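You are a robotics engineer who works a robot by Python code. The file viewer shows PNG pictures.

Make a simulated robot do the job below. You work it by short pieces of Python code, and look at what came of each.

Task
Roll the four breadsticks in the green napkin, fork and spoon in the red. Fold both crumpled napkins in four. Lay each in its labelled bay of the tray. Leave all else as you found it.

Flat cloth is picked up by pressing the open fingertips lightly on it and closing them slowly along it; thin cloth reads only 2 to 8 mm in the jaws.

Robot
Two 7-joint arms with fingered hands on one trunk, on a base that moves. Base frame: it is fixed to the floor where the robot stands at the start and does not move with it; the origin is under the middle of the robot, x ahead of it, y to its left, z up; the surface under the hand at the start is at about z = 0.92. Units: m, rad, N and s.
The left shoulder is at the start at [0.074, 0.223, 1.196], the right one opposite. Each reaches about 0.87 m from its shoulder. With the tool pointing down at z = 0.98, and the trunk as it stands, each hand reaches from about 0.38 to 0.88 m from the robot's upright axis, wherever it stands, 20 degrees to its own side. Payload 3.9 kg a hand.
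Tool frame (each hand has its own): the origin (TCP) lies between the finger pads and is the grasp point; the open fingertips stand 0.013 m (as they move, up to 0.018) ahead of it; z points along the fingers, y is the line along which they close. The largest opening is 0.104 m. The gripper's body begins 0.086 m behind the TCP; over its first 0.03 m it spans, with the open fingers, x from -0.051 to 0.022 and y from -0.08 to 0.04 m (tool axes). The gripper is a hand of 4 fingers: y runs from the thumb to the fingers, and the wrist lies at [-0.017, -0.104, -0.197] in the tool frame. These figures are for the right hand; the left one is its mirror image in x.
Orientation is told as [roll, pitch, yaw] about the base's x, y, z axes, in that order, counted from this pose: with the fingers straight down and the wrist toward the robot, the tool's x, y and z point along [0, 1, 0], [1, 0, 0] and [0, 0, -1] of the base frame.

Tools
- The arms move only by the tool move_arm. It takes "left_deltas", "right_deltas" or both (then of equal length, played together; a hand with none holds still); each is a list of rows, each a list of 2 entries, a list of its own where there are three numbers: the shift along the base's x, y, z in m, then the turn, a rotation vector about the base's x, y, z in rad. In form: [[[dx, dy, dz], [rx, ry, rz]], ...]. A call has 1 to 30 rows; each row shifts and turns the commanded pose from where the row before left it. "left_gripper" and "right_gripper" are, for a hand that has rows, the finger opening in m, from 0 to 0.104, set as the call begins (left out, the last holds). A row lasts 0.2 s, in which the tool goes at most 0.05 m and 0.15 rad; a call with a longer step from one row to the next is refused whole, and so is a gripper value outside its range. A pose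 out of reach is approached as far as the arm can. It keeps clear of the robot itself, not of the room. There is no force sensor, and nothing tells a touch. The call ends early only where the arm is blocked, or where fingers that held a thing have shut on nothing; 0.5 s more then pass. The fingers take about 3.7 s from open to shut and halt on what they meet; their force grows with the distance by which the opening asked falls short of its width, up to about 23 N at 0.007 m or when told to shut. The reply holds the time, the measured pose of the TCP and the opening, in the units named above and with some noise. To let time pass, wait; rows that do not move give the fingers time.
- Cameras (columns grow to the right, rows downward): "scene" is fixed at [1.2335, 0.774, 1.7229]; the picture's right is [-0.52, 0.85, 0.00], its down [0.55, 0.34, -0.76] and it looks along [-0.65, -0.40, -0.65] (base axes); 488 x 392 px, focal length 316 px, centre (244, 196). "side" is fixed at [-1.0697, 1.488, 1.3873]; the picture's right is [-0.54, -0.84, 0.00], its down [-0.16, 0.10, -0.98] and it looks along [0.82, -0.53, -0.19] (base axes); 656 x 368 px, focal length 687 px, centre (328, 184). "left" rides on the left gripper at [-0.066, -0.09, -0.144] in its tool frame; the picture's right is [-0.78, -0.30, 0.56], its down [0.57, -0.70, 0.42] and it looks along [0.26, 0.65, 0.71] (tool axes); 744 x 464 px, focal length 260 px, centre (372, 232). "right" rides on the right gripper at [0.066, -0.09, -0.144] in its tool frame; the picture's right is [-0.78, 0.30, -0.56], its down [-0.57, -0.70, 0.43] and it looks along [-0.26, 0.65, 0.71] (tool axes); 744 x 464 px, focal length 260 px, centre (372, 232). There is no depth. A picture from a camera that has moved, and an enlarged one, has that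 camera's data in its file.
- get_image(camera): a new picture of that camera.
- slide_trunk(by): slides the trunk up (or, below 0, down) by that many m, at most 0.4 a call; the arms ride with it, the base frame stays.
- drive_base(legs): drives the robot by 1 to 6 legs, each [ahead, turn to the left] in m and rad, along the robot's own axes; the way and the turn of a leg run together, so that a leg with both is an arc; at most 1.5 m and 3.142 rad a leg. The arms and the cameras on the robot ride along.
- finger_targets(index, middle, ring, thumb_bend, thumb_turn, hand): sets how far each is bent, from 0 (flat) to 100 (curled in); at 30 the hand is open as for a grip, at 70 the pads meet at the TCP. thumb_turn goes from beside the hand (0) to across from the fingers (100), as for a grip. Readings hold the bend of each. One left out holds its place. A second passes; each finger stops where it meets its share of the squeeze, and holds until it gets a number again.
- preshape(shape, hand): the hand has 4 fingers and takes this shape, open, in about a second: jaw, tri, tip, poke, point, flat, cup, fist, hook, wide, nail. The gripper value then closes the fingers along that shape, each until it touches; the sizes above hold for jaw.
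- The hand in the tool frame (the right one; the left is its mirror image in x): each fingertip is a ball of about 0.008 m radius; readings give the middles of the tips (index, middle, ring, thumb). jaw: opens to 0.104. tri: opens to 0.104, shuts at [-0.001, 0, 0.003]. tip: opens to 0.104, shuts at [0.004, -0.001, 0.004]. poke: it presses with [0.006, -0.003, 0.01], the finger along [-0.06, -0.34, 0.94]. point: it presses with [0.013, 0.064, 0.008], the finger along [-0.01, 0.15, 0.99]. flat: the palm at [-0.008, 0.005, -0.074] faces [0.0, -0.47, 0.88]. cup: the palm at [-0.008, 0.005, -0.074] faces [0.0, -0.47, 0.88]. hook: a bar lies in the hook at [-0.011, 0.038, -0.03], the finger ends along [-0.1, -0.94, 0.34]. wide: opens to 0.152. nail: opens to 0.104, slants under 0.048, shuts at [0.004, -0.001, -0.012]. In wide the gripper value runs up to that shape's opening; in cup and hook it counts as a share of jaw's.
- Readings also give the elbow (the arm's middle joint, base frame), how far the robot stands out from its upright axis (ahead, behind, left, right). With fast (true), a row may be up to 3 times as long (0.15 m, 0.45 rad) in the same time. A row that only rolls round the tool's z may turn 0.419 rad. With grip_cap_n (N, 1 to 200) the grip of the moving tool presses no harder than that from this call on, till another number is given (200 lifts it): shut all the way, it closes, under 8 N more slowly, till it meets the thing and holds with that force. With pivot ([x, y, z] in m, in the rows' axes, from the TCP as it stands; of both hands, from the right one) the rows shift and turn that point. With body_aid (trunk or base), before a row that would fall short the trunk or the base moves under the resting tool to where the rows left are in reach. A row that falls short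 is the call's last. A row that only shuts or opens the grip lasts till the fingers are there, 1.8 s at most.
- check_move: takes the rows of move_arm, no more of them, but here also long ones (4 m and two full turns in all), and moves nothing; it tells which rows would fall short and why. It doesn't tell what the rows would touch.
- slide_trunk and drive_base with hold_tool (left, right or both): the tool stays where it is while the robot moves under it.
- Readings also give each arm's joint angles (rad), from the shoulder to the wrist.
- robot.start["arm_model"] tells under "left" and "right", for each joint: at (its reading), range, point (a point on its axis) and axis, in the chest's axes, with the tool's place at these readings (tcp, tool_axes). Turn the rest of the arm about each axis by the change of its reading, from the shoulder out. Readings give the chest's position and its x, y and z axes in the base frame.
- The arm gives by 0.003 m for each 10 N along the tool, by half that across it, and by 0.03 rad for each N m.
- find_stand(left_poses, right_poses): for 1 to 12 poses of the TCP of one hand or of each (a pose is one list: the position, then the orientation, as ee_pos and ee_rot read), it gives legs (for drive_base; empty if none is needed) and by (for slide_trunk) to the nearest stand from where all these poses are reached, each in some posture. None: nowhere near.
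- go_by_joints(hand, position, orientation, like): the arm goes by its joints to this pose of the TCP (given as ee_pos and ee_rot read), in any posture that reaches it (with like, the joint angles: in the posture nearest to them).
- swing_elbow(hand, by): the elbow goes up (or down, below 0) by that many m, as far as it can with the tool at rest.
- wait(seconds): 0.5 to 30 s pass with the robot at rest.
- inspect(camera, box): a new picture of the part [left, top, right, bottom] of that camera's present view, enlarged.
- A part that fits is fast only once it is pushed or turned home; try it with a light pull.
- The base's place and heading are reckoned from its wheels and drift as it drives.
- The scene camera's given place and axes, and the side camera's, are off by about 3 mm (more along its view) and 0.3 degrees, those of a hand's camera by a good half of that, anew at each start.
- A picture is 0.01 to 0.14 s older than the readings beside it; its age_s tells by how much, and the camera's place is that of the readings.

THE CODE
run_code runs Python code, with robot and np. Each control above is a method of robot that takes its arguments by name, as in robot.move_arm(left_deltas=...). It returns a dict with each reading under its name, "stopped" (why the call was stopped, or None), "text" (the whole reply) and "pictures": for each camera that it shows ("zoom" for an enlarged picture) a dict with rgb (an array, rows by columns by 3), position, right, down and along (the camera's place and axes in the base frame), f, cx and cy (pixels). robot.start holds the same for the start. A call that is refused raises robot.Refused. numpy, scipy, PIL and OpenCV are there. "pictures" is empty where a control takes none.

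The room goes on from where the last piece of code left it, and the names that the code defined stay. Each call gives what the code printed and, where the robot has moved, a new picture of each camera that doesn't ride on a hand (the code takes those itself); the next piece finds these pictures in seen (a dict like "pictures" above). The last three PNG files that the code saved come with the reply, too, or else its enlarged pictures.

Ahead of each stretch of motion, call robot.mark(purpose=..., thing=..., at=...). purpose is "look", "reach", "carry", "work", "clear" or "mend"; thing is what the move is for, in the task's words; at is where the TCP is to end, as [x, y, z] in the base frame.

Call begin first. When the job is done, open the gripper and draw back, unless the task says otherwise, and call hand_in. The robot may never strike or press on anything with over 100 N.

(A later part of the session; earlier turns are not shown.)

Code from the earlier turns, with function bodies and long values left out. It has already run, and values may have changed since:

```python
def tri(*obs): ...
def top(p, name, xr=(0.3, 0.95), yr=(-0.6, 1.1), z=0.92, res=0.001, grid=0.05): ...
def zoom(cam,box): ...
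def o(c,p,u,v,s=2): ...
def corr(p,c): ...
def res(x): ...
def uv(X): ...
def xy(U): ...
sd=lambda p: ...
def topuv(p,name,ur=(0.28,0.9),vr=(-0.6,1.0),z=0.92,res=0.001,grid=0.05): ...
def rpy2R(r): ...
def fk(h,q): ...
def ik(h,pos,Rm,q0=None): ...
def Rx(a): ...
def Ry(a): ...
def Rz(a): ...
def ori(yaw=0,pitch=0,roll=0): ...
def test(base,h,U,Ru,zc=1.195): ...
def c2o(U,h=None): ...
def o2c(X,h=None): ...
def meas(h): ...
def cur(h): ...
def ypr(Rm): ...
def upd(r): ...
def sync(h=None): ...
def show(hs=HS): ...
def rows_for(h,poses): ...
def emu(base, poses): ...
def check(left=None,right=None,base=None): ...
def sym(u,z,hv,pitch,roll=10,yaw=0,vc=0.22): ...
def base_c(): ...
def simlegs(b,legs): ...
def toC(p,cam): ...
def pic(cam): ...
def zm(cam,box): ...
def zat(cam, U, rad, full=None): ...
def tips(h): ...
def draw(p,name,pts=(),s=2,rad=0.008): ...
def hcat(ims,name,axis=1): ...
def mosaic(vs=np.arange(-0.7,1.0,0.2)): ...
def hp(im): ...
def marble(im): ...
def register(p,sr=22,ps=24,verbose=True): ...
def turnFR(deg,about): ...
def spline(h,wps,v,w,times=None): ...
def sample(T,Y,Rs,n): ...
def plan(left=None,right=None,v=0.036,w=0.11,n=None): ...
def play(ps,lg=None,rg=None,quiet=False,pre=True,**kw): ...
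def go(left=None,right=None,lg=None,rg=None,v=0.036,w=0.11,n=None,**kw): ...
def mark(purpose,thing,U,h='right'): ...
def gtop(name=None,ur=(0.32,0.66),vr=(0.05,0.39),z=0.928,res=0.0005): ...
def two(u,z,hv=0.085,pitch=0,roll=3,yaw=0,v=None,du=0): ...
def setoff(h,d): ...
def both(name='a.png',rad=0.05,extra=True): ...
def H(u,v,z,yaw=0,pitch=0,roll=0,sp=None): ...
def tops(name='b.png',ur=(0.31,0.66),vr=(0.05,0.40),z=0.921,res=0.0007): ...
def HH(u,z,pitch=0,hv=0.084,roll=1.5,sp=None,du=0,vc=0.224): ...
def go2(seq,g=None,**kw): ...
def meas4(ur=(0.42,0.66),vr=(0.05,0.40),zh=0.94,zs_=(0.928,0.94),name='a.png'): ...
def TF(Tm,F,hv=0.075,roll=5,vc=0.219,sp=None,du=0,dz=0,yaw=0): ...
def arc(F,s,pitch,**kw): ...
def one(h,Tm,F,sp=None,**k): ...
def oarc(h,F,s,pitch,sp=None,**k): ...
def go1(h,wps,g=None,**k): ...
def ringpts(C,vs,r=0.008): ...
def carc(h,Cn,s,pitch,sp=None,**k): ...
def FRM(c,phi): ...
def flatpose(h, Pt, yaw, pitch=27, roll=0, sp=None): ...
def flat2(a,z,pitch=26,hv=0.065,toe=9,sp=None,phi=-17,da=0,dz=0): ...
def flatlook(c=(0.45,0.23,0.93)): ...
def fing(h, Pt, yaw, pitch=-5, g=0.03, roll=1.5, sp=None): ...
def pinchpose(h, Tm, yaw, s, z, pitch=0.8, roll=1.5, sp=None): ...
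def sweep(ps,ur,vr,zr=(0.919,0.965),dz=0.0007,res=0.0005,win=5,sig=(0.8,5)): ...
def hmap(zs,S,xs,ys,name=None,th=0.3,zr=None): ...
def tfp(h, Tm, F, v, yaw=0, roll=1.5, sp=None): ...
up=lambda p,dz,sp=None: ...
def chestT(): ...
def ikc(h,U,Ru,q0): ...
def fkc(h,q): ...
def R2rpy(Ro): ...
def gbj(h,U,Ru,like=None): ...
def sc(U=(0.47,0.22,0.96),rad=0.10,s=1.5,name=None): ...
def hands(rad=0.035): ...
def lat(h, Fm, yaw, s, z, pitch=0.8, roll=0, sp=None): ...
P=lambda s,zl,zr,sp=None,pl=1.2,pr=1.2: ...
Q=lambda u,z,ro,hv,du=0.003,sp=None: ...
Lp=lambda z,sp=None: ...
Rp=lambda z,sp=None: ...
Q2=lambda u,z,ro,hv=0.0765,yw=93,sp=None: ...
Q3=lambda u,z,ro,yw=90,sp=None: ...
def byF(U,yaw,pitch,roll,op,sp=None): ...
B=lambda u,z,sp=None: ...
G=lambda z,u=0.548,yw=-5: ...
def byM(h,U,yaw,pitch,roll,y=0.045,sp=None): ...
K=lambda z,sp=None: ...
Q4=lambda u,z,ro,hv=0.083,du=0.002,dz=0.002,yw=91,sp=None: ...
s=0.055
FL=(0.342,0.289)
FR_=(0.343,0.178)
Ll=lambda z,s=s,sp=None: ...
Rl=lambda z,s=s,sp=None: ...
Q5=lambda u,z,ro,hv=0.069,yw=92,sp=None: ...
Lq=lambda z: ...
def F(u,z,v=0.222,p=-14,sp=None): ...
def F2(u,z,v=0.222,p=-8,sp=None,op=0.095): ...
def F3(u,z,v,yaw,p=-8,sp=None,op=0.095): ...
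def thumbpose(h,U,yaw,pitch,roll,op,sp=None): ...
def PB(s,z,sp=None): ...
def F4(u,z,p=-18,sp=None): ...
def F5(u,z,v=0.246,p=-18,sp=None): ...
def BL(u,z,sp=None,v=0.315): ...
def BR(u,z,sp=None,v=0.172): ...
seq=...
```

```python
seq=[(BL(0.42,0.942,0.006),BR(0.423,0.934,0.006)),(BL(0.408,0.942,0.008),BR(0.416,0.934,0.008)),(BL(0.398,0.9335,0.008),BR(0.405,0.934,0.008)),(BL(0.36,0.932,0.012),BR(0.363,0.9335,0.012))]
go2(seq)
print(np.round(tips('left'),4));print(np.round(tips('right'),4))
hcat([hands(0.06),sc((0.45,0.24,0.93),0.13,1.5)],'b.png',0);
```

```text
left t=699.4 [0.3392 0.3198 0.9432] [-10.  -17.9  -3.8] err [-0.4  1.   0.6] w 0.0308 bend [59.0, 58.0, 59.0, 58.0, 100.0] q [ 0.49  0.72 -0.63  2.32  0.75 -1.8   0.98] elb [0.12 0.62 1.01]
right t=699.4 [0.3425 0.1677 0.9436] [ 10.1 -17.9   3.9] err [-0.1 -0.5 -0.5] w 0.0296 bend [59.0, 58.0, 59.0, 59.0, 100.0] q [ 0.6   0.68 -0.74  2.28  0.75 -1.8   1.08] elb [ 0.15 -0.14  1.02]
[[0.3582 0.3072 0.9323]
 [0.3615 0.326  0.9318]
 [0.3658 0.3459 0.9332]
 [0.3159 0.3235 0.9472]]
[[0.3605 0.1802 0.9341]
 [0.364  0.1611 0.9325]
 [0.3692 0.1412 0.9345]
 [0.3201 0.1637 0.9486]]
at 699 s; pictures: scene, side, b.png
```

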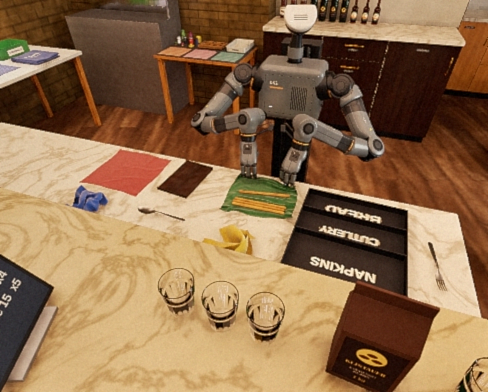

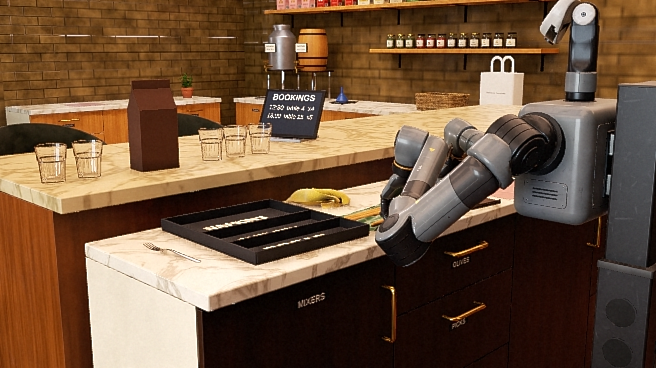

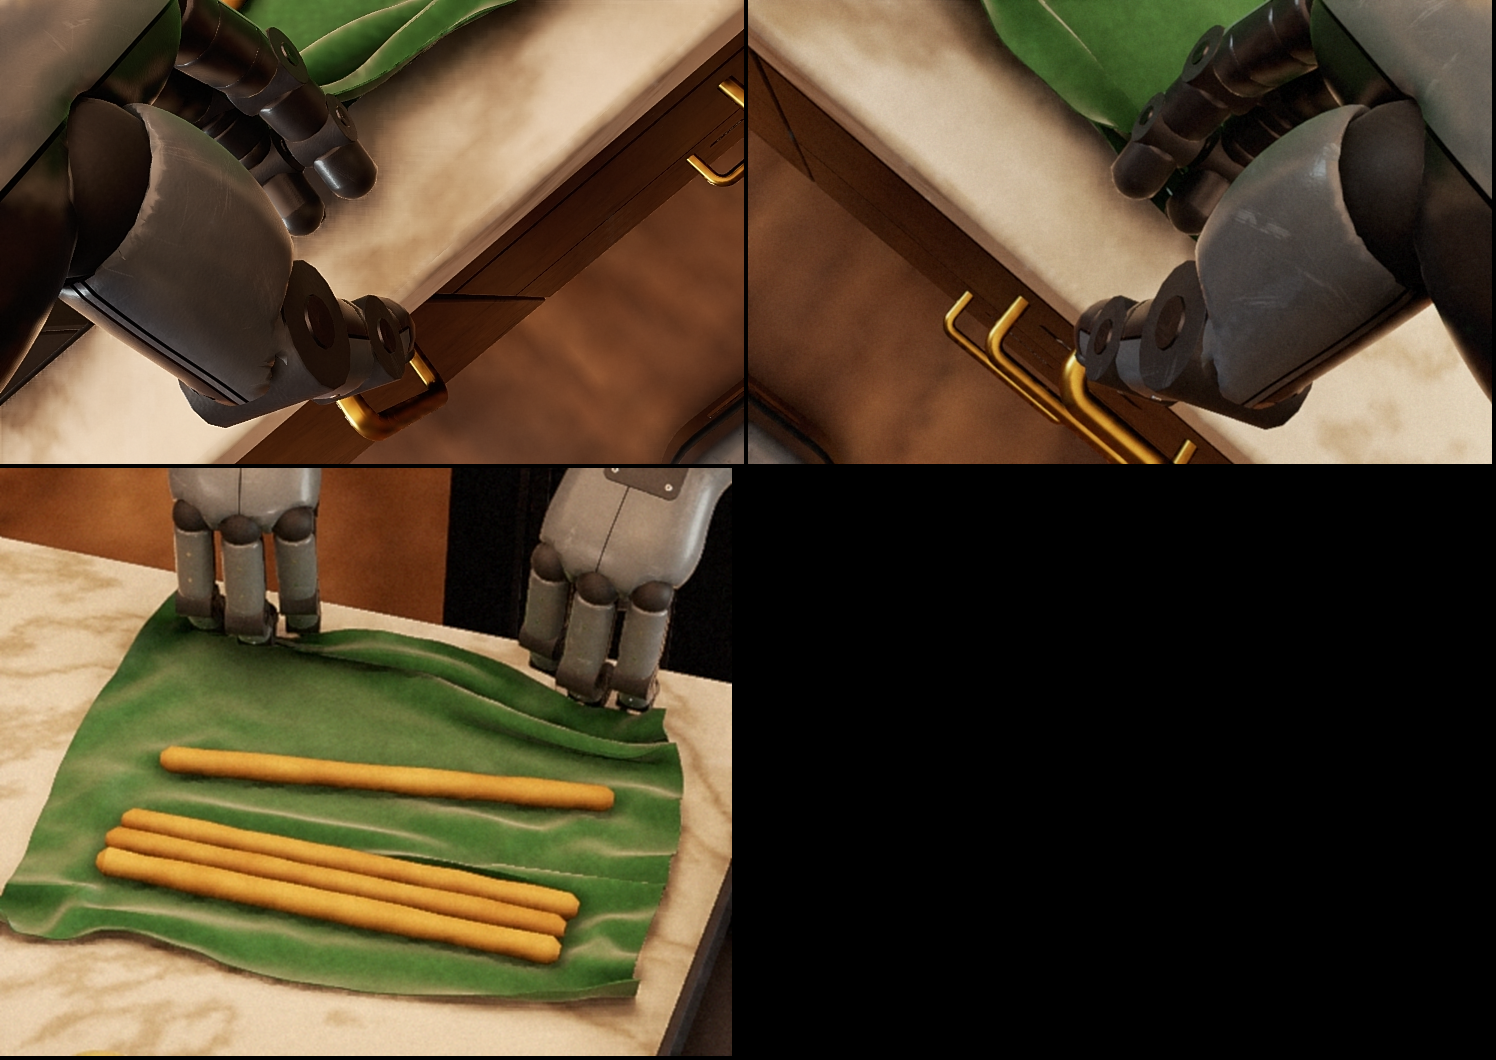

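```python
mark('reach','breadstick',(0.44,0.26,0.975),'left')
go2([(BL(0.357,0.955,0.015),BR(0.355,0.955,0.015)),(H(0.38,0.31,0.985,-10,-6,-4),H(0.37,0.13,0.985,30,-6,2)),(H(0.42,0.29,0.985,-5,0,-4),H(0.42,0.10,0.985,55,0,0))],0.03)
meas4((0.32,0.64),(0.08,0.42),0.926,(0.928,0.922),'a.png')
l,r_=pic('left'),pic('right')
hcat([draw(l,None,[],1.1),draw(r_,None,[],1.1)],'b.png');
```

```text
left t=701.9 [0.4193 0.2911 0.985 ] [-4.9 -0.1 -3.9] err [-0.7  1.1 -0. ] w 0.0308 bend [59.0, 58.0, 59.0, 58.0, 100.0] q [ 0.65  0.72 -0.74  2.23  0.51 -1.63  1.09] elb [0.16 0.61 1.03]
right t=701.9 [0.4199 0.099  0.9847] [54.8  0.2 -0.3] err [-0.1 -1.  -0.3] w 0.0296 bend [59.0, 58.0, 59.0, 59.0, 100.0] q [ 0.53  0.92 -0.43  2.17  1.18 -1.33  0.02] elb [ 0.12 -0.2   1.06]
at 702 s; pictures: scene, side, a.png, b.png
```

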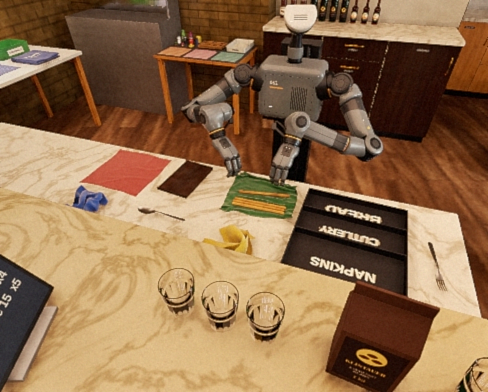

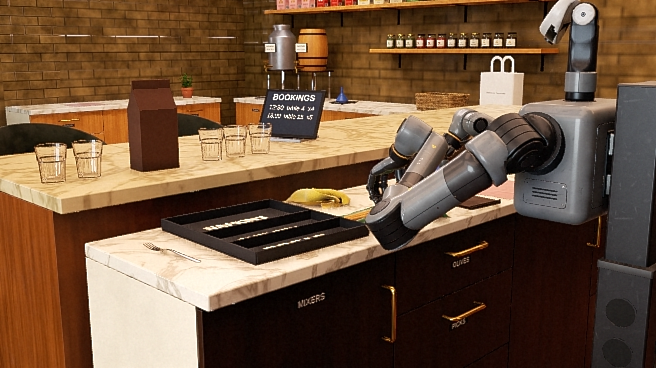

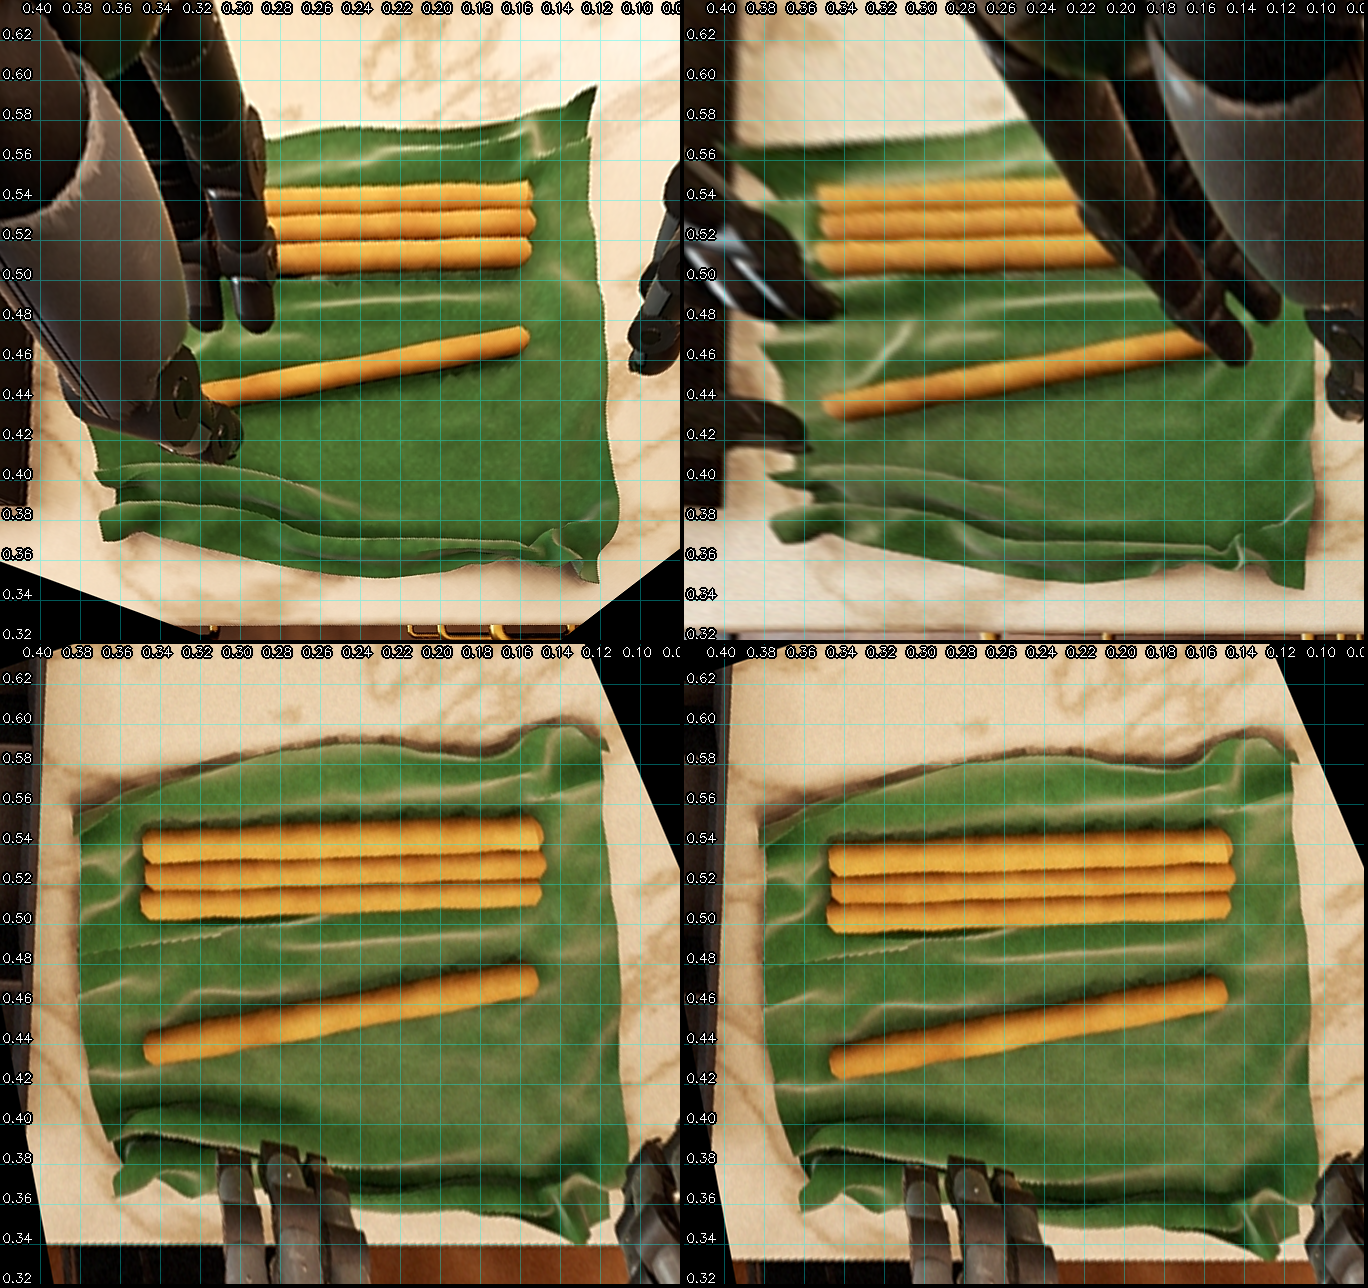

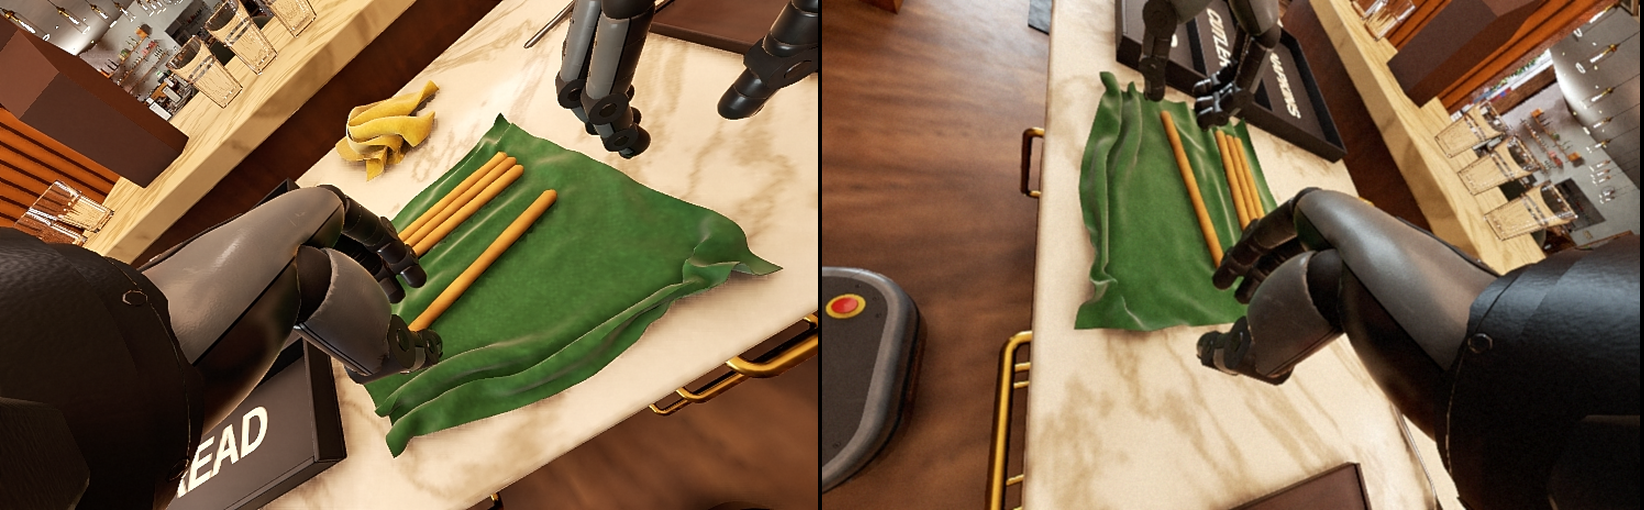

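```python
mark('mend','breadstick',(0.4545,0.251,0.933),'left')
go1('left',[H(0.448,0.258,0.965,3,2.5,-4),H(0.455,0.251,0.945,4,2.5,-4),H(0.455,0.251,0.9325,4,2.5,-4,0.007)],0.02)
print(np.round(tips('left'),4))
go1('left',[H(0.455,0.251,0.9324,4,2.5,-4)],0.0,n=2,grip_cap_n=8)
print(np.round(tips('left'),4))
go1('left',[H(0.455,0.251,0.940,4,2.5,-4,0.005),H(0.47,0.251,0.949,0,2,-4,0.012),H(0.493,0.251,0.949,-5,2,-4,0.012)],None)
meas4((0.42,0.62),(0.08,0.42),0.945,(0.945,0.928),'a.png')
```

```text
left t=703.2 [0.4544 0.252  0.9324] [ 4.   2.7 -4.1] err [-0.6  1.  -0.1] w 0.0199 bend [62.0, 63.0, 62.0, 63.0, 100.0] q [ 0.69  0.57 -0.91  2.    0.28 -1.57  1.26] elb [0.17 0.57 1.02]
[[0.4731 0.2453 0.9302]
 [0.4723 0.264  0.929 ]
 [0.4708 0.2841 0.9302]
 [0.436  0.2506 0.9287]]
left t=704.5 [0.4543 0.2522 0.9326] [ 4.   2.8 -4.1] err [-0.7  1.2  0.2] w 0.0055 bend [68.0, 69.0, 70.0, 67.0, 100.0] q [ 0.69  0.57 -0.91  2.    0.28 -1.57  1.26] elb [0.17 0.57 1.02]
[[0.4651 0.2446 0.93  ]
 [0.4642 0.2633 0.928 ]
 [0.4588 0.2826 0.9312]
 [0.4429 0.2512 0.929 ]]
left t=706.0 [0.4926 0.252  0.9493] [-5.   1.9 -3.9] err [-0.4  1.   0.3] w 0.0059 bend [68.0, 69.0, 71.0, 67.0, 100.0] q [ 0.77  0.58 -0.85  1.9   0.44 -1.44  1.06] elb [0.19 0.57 1.04]
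at 706 s; pictures: scene, side, a.png
```

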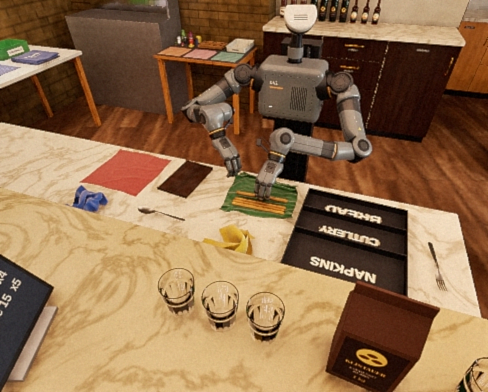

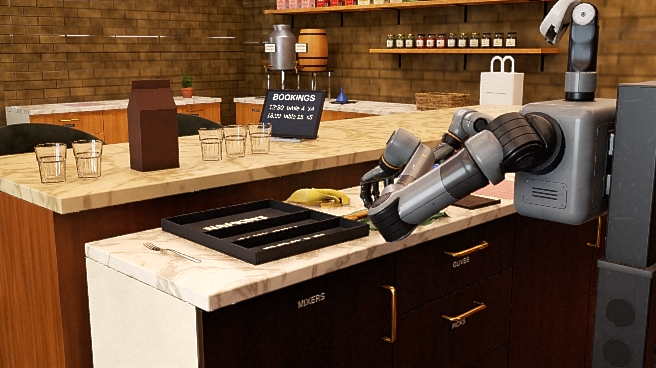

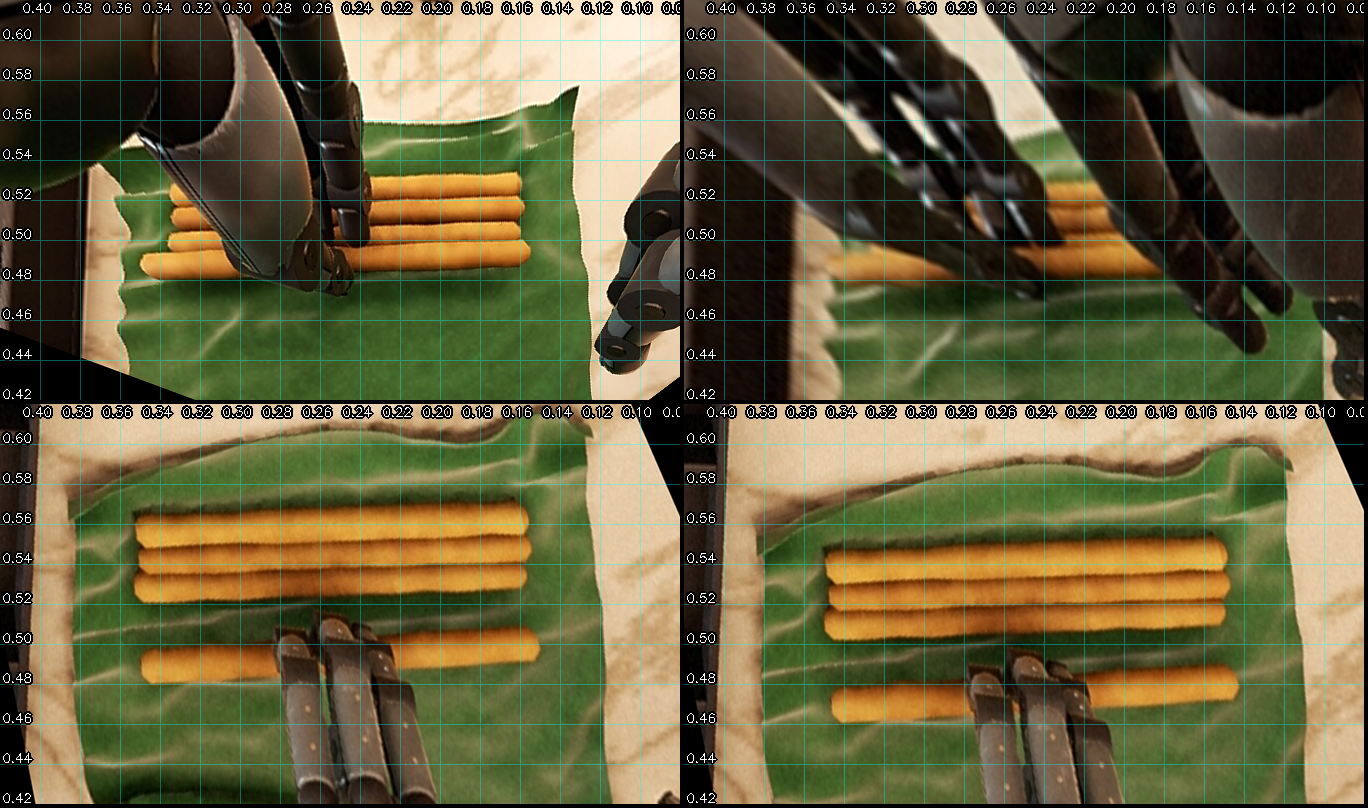

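```python
go1('left',[H(0.4995,0.251,0.945,-5.7,3,-4,0.008)],None)
go(left=[H(0.4995,0.251,0.946,-5.7,3,-4)],lg=0.0385,n=3,grip_cap_n=20)
mark('reach','green napkin',(0.555,0.345,0.97),'left')
go2([(H(0.50,0.255,0.965,-10,2,-4),H(0.44,0.10,0.985,62,0,0)),(H(0.53,0.31,0.985,-50,1,0),H(0.49,0.11,0.985,76,0,-2)),(H(0.55,0.345,0.975,-88,0.8,4),H(0.56,0.145,0.975,90,0.8,-4))],0.0385)
print(FL,FR_,s)
meas4((0.42,0.64),(0.06,0.42),0.925,(0.928,0.922),'a.png')
hcat([hands(0.06),sc((0.53,0.24,0.93),0.13,1.5)],'b.png',0);
```

```text
left t=706.5 [0.499  0.2522 0.9449] [-5.4  3.  -4. ] err [-0.5  1.2 -0.1] w 0.0059 bend [68.0, 69.0, 71.0, 67.0, 100.0] q [ 0.76  0.58 -0.85  1.88  0.42 -1.41  1.05] elb [0.19 0.57 1.03]
left t=708.6 [0.4989 0.2521 0.9459] [-5.5  3.1 -4. ] err [-0.6  1.1 -0.1] w 0.0376 bend [55.0, 55.0, 55.0, 56.0, 100.0] q [ 0.76  0.58 -0.85  1.88  0.42 -1.41  1.05] elb [0.19 0.57 1.04]
left t=711.8 [0.5496 0.3453 0.975 ] [-87.9   1.    3.9] err [-0.4  0.3 -0. ] w 0.0376 bend [55.0, 55.0, 55.0, 56.0, 100.0] q [ 1.02  0.7  -0.63  1.33  1.6  -1.4  -0.93] elb [0.23 0.58 1.12]
right t=711.8 [0.5597 0.1446 0.9738] [90.   0.5 -4.1] err [-0.3 -0.4 -1.2] w 0.0382 bend [55.0, 55.0, 56.0, 56.0, 100.0] q [ 1.05  0.57 -0.58  1.25  1.49 -1.45 -0.94] elb [ 0.24 -0.08  1.11]
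(0.342, 0.289) (0.343, 0.178) 0.055
at 712 s; pictures: scene, side, a.png, b.png
```

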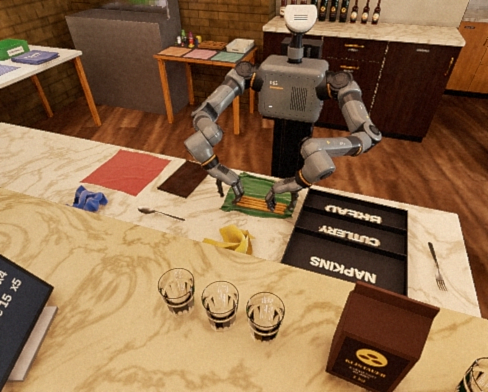

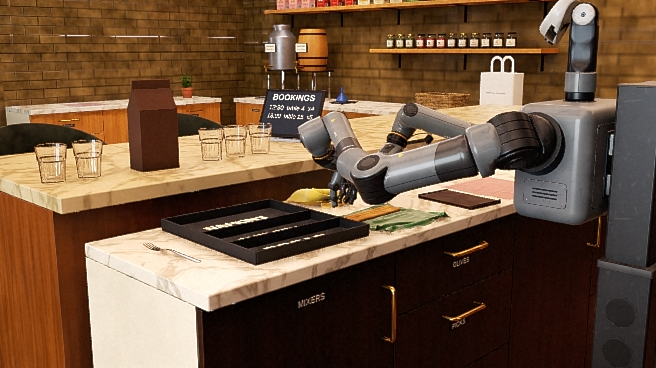

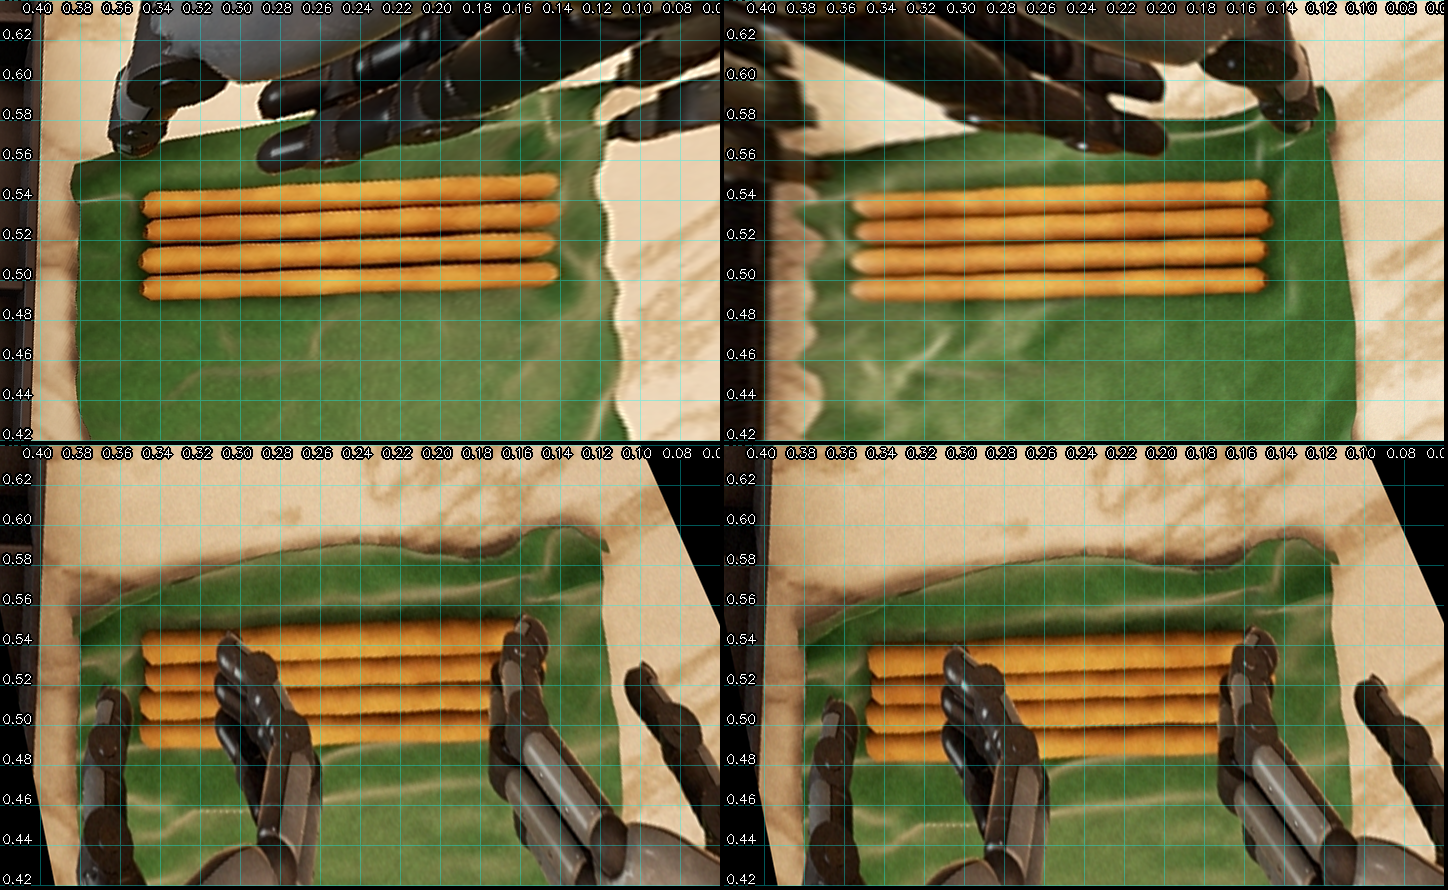

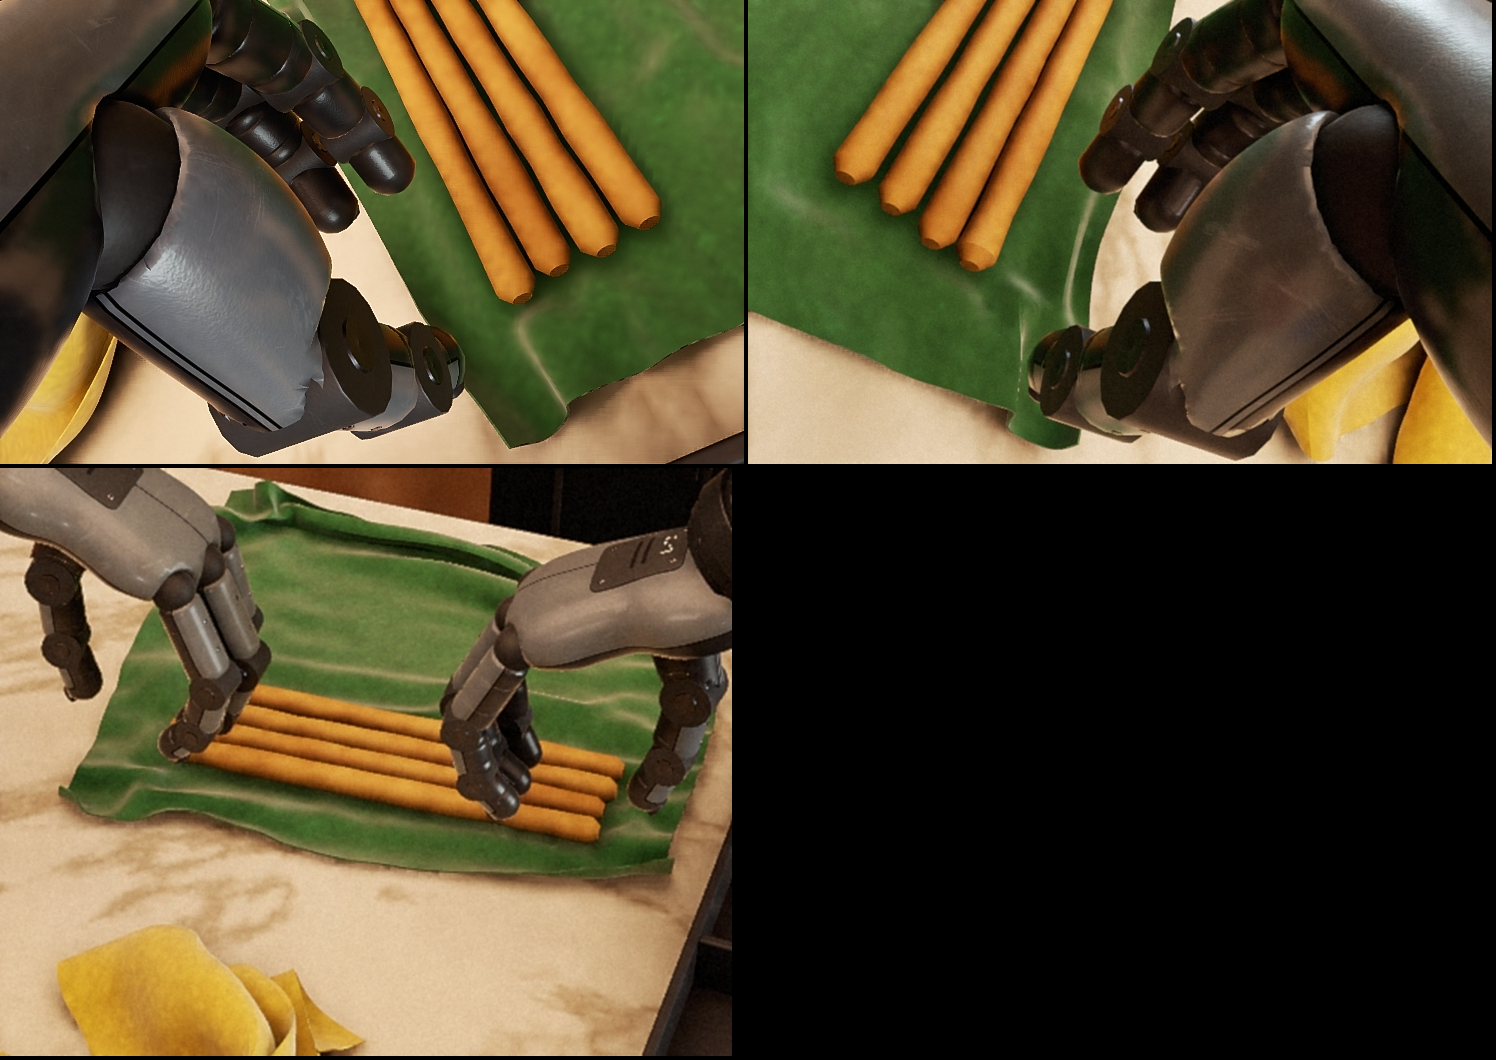

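```python
s=0.055
FL=(0.5632,0.2955); FR_=(0.5735,0.200)
Ll=lambda z,s=0.055,sp=None:lat('left',FL,-97,s,z,1.3,-4,sp)
Rl=lambda z,s=0.055,sp=None:lat('right',FR_,95,s,z,1.3,-4,sp)
print(ypr(Ll(0.95)[1]),ypr(Rl(0.95)[1]))
mark('reach','green napkin',Ll(0.934)[0],'left')
go2([(Ll(0.955),Rl(0.955)),(Ll(0.9365,sp=0.009),Rl(0.934,sp=0.009))])
print(np.round(tips('left'),4));print(np.round(tips('right'),4))
hcat([hands(0.04),sc((0.55,0.25,0.93),0.11,1.5)],'b.png',0);
```

```text
[-97.    1.3   4. ] [95.   1.3 -4. ]
left t=713.2 [0.5653 0.3238 0.9369] [-97.2   1.1   3.8] err [-1.3  1.   0.4] w 0.0376 bend [55.0, 55.0, 55.0, 56.0, 100.0] q [ 1.1   0.55 -0.68  1.04  1.62 -1.45 -1.2 ] elb [0.25 0.53 1.12]
right t=713.2 [0.5757 0.1725 0.9333] [95.2  1.4 -4.2] err [-0.2 -0.1 -0.7] w 0.0384 bend [55.0, 55.0, 56.0, 55.0, 100.0] q [ 1.12  0.43 -0.62  0.98  1.5  -1.42 -1.14] elb [ 0.25 -0.04  1.11]
[[0.5537 0.2972 0.9323]
 [0.5728 0.2964 0.9345]
 [0.5938 0.2926 0.9393]
 [0.5688 0.3514 0.9333]]
[[0.5646 0.1988 0.9287]
 [0.5844 0.2001 0.9308]
 [0.6063 0.203  0.9363]
 [0.5795 0.1449 0.9298]]
at 713 s; pictures: scene, side, b.png
```

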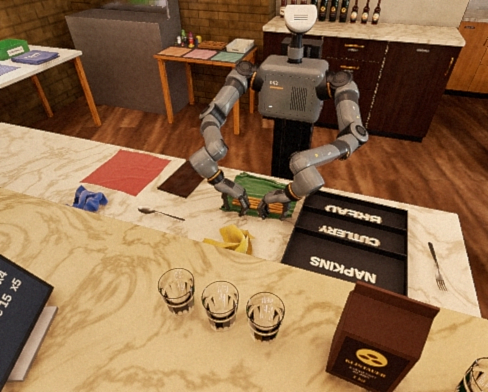

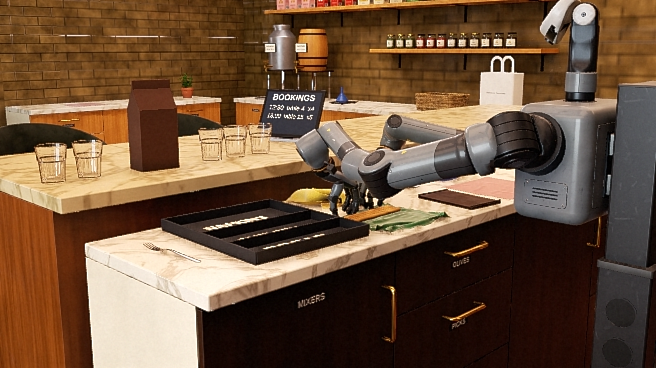

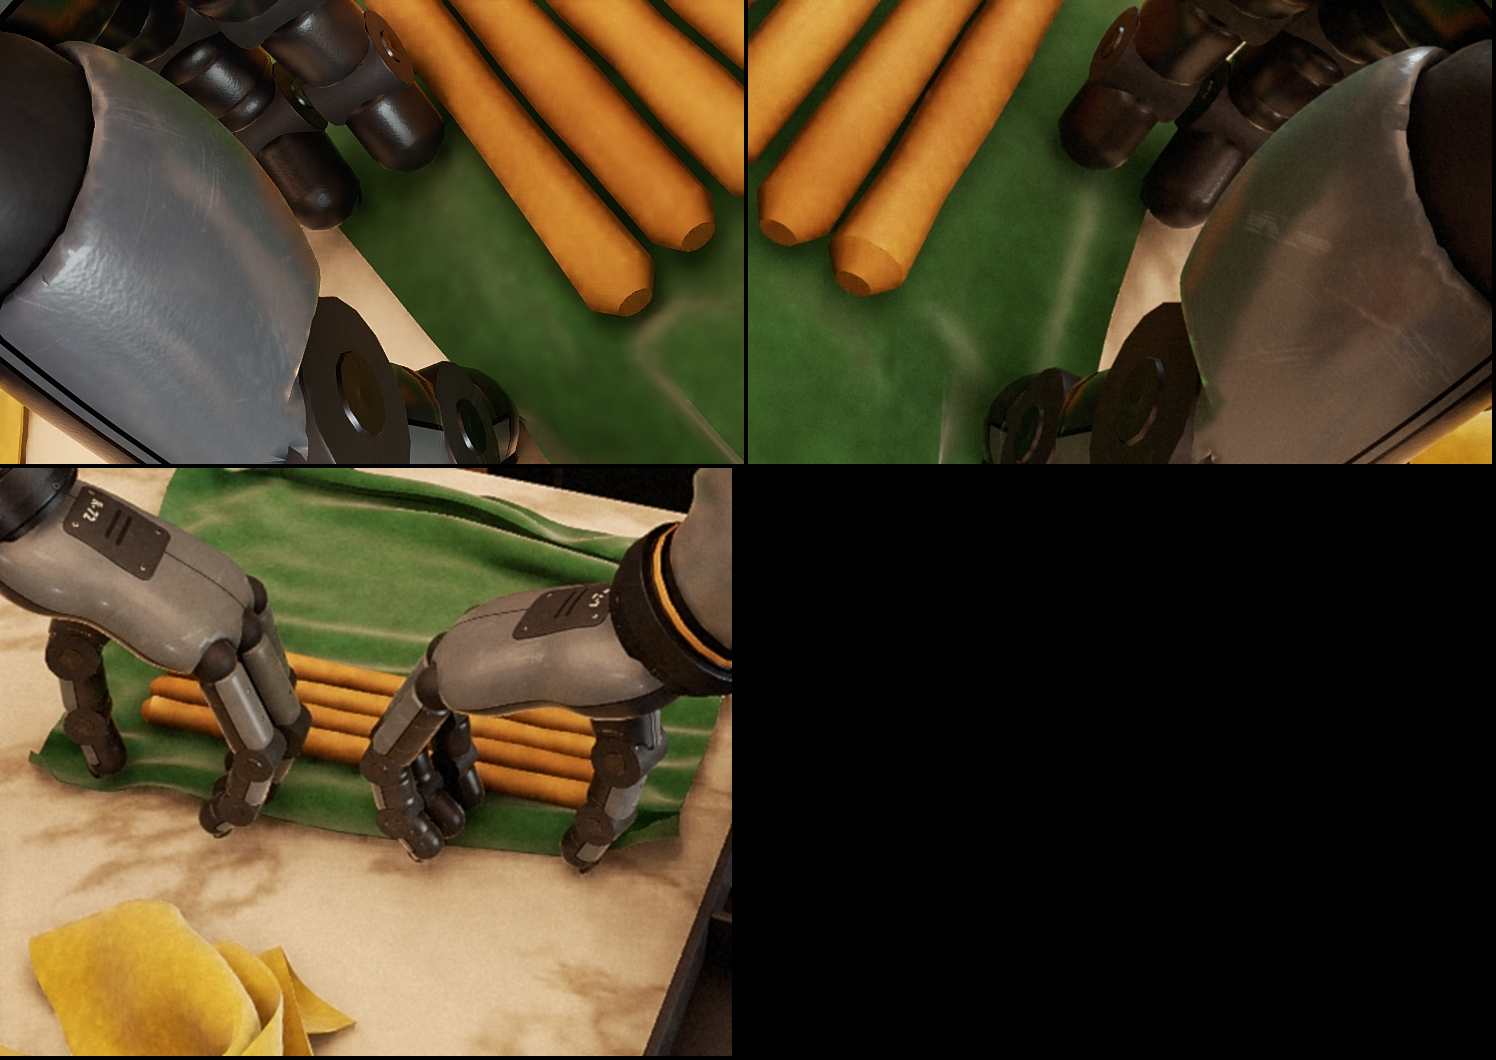

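```python
FL=(0.5632,0.2945)
Ll=lambda z,s=0.055,sp=None,yw=-83:lat('left',FL,yw,s,z,1.8,-4,sp)
go(left=[Ll(0.947,yw=-95,sp=0.008),Ll(0.947,yw=-84),Ll(0.9365,sp=0.007),Ll(0.9325,sp=0.003)],right=[Rl(0.934),Rl(0.934),Rl(0.933),Rl(0.929,sp=0.003)])
print(np.round(tips('left'),4));print(np.round(tips('right'),4))
hcat([hands(0.04),sc((0.55,0.25,0.93),0.11,1.5)],'b.png',0);
```

```text
left t=714.9 [0.5579 0.3231 0.9358] [-83.2   1.5   4.3] err [-2.   1.3  3.3] w 0.039 bend [55.0, 55.0, 55.0, 55.0, 100.0] q [ 0.99  0.65 -0.69  1.3   1.53 -1.28 -0.88] elb [0.22 0.57 1.1 ]
right t=714.9 [0.5752 0.1726 0.933 ] [95.2  1.2 -4.4] err [-0.7 -0.   4. ] w 0.0393 bend [55.0, 55.0, 56.0, 55.0, 100.0] q [ 1.12  0.42 -0.62  0.98  1.49 -1.42 -1.14] elb [ 0.25 -0.04  1.11]
[[0.5531 0.2945 0.9313]
 [0.5718 0.2983 0.9337]
 [0.593  0.2997 0.9387]
 [0.5562 0.3508 0.9322]]
[[0.5642 0.1989 0.9283]
 [0.5839 0.2002 0.9305]
 [0.6058 0.2032 0.936 ]
 [0.579  0.145  0.9296]]
at 715 s; pictures: scene, side, b.png
```

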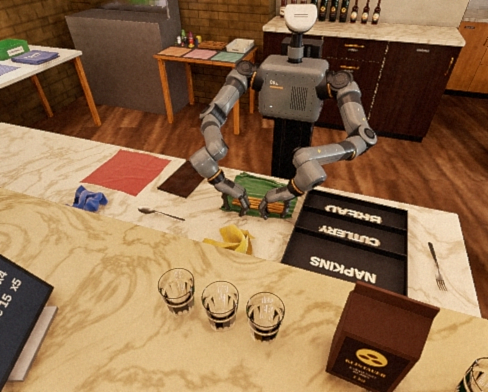

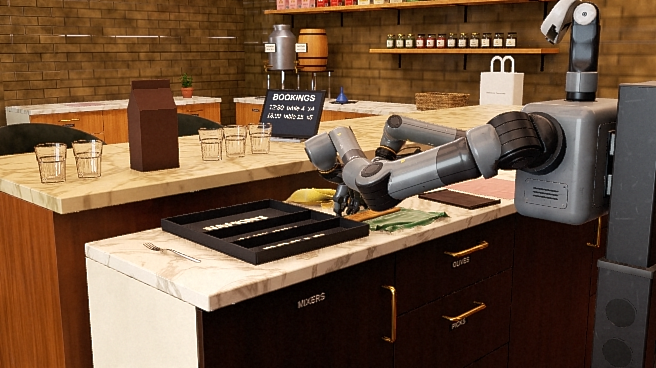

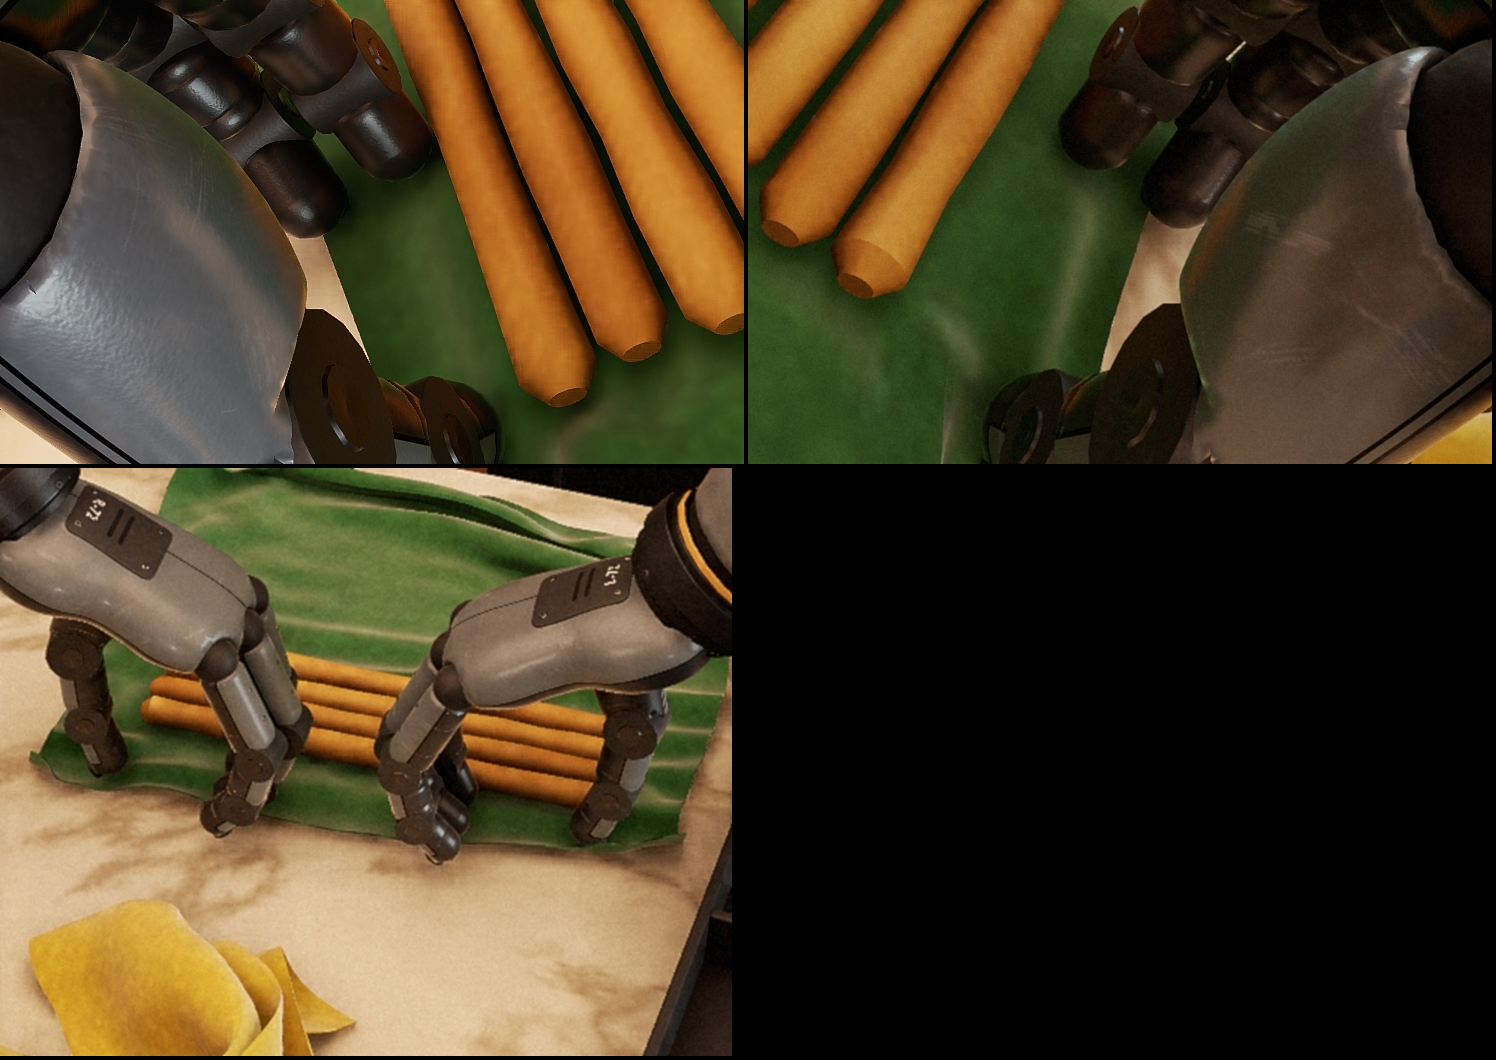

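```python
mark('work','green napkin',(0.52,0.31,0.96),'left')
go2([(Ll(0.9332,0.024),Rl(0.930,0.024))],0.0,n=7,grip_cap_n=20)
print(np.round(tips('left'),4));print(np.round(tips('right'),4))
go2([(up(Ll(0.9332,0.024),0.012),up(Rl(0.930,0.024),0.013))],n=3)
hcat([hands(0.05),sc((0.55,0.25,0.93),0.11,1.5)],'b.png',0);
```

```text
left t=716.8 [0.5602 0.3081 0.9365] [-83.1   1.5   4.2] err [-1.5  1.7  3.3] w 0.0 bend [71.0, 71.0, 71.0, 70.0, 100.0] q [ 1.    0.62 -0.7   1.28  1.51 -1.27 -0.86] elb [0.23 0.56 1.1 ]
right t=716.8 [0.5744 0.1869 0.9335] [95.1  1.2 -4.4] err [-0.1 -1.1  3.5] w 0.0 bend [70.0, 71.0, 72.0, 70.0, 100.0] q [ 1.13  0.4  -0.63  0.97  1.48 -1.4  -1.12] elb [ 0.25 -0.03  1.11]
[[0.5535 0.3056 0.9325]
 [0.5719 0.3064 0.9325]
 [0.5909 0.3085 0.9395]
 [0.5602 0.3209 0.9319]]
[[0.568  0.1893 0.9294]
 [0.5845 0.1894 0.9307]
 [0.6034 0.1901 0.9364]
 [0.5767 0.1755 0.929 ]]
left t=718.0 [0.5611 0.3075 0.9454] [-83.4   1.6   4. ] err [-0.6  1.1  0.2] w 0.0 bend [70.0, 71.0, 72.0, 70.0, 100.0] q [ 1.01  0.62 -0.69  1.29  1.52 -1.29 -0.85] elb [0.23 0.56 1.1 ]
right t=718.0 [0.5747 0.187  0.9426] [95.2  1.4 -4.2] err [ 0.1 -1.1 -0.4] w 0.0 bend [70.0, 71.0, 72.0, 70.0, 100.0] q [ 1.13  0.41 -0.62  0.99  1.49 -1.42 -1.11] elb [ 0.26 -0.03  1.12]
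at 718 s; pictures: scene, side, b.png
```

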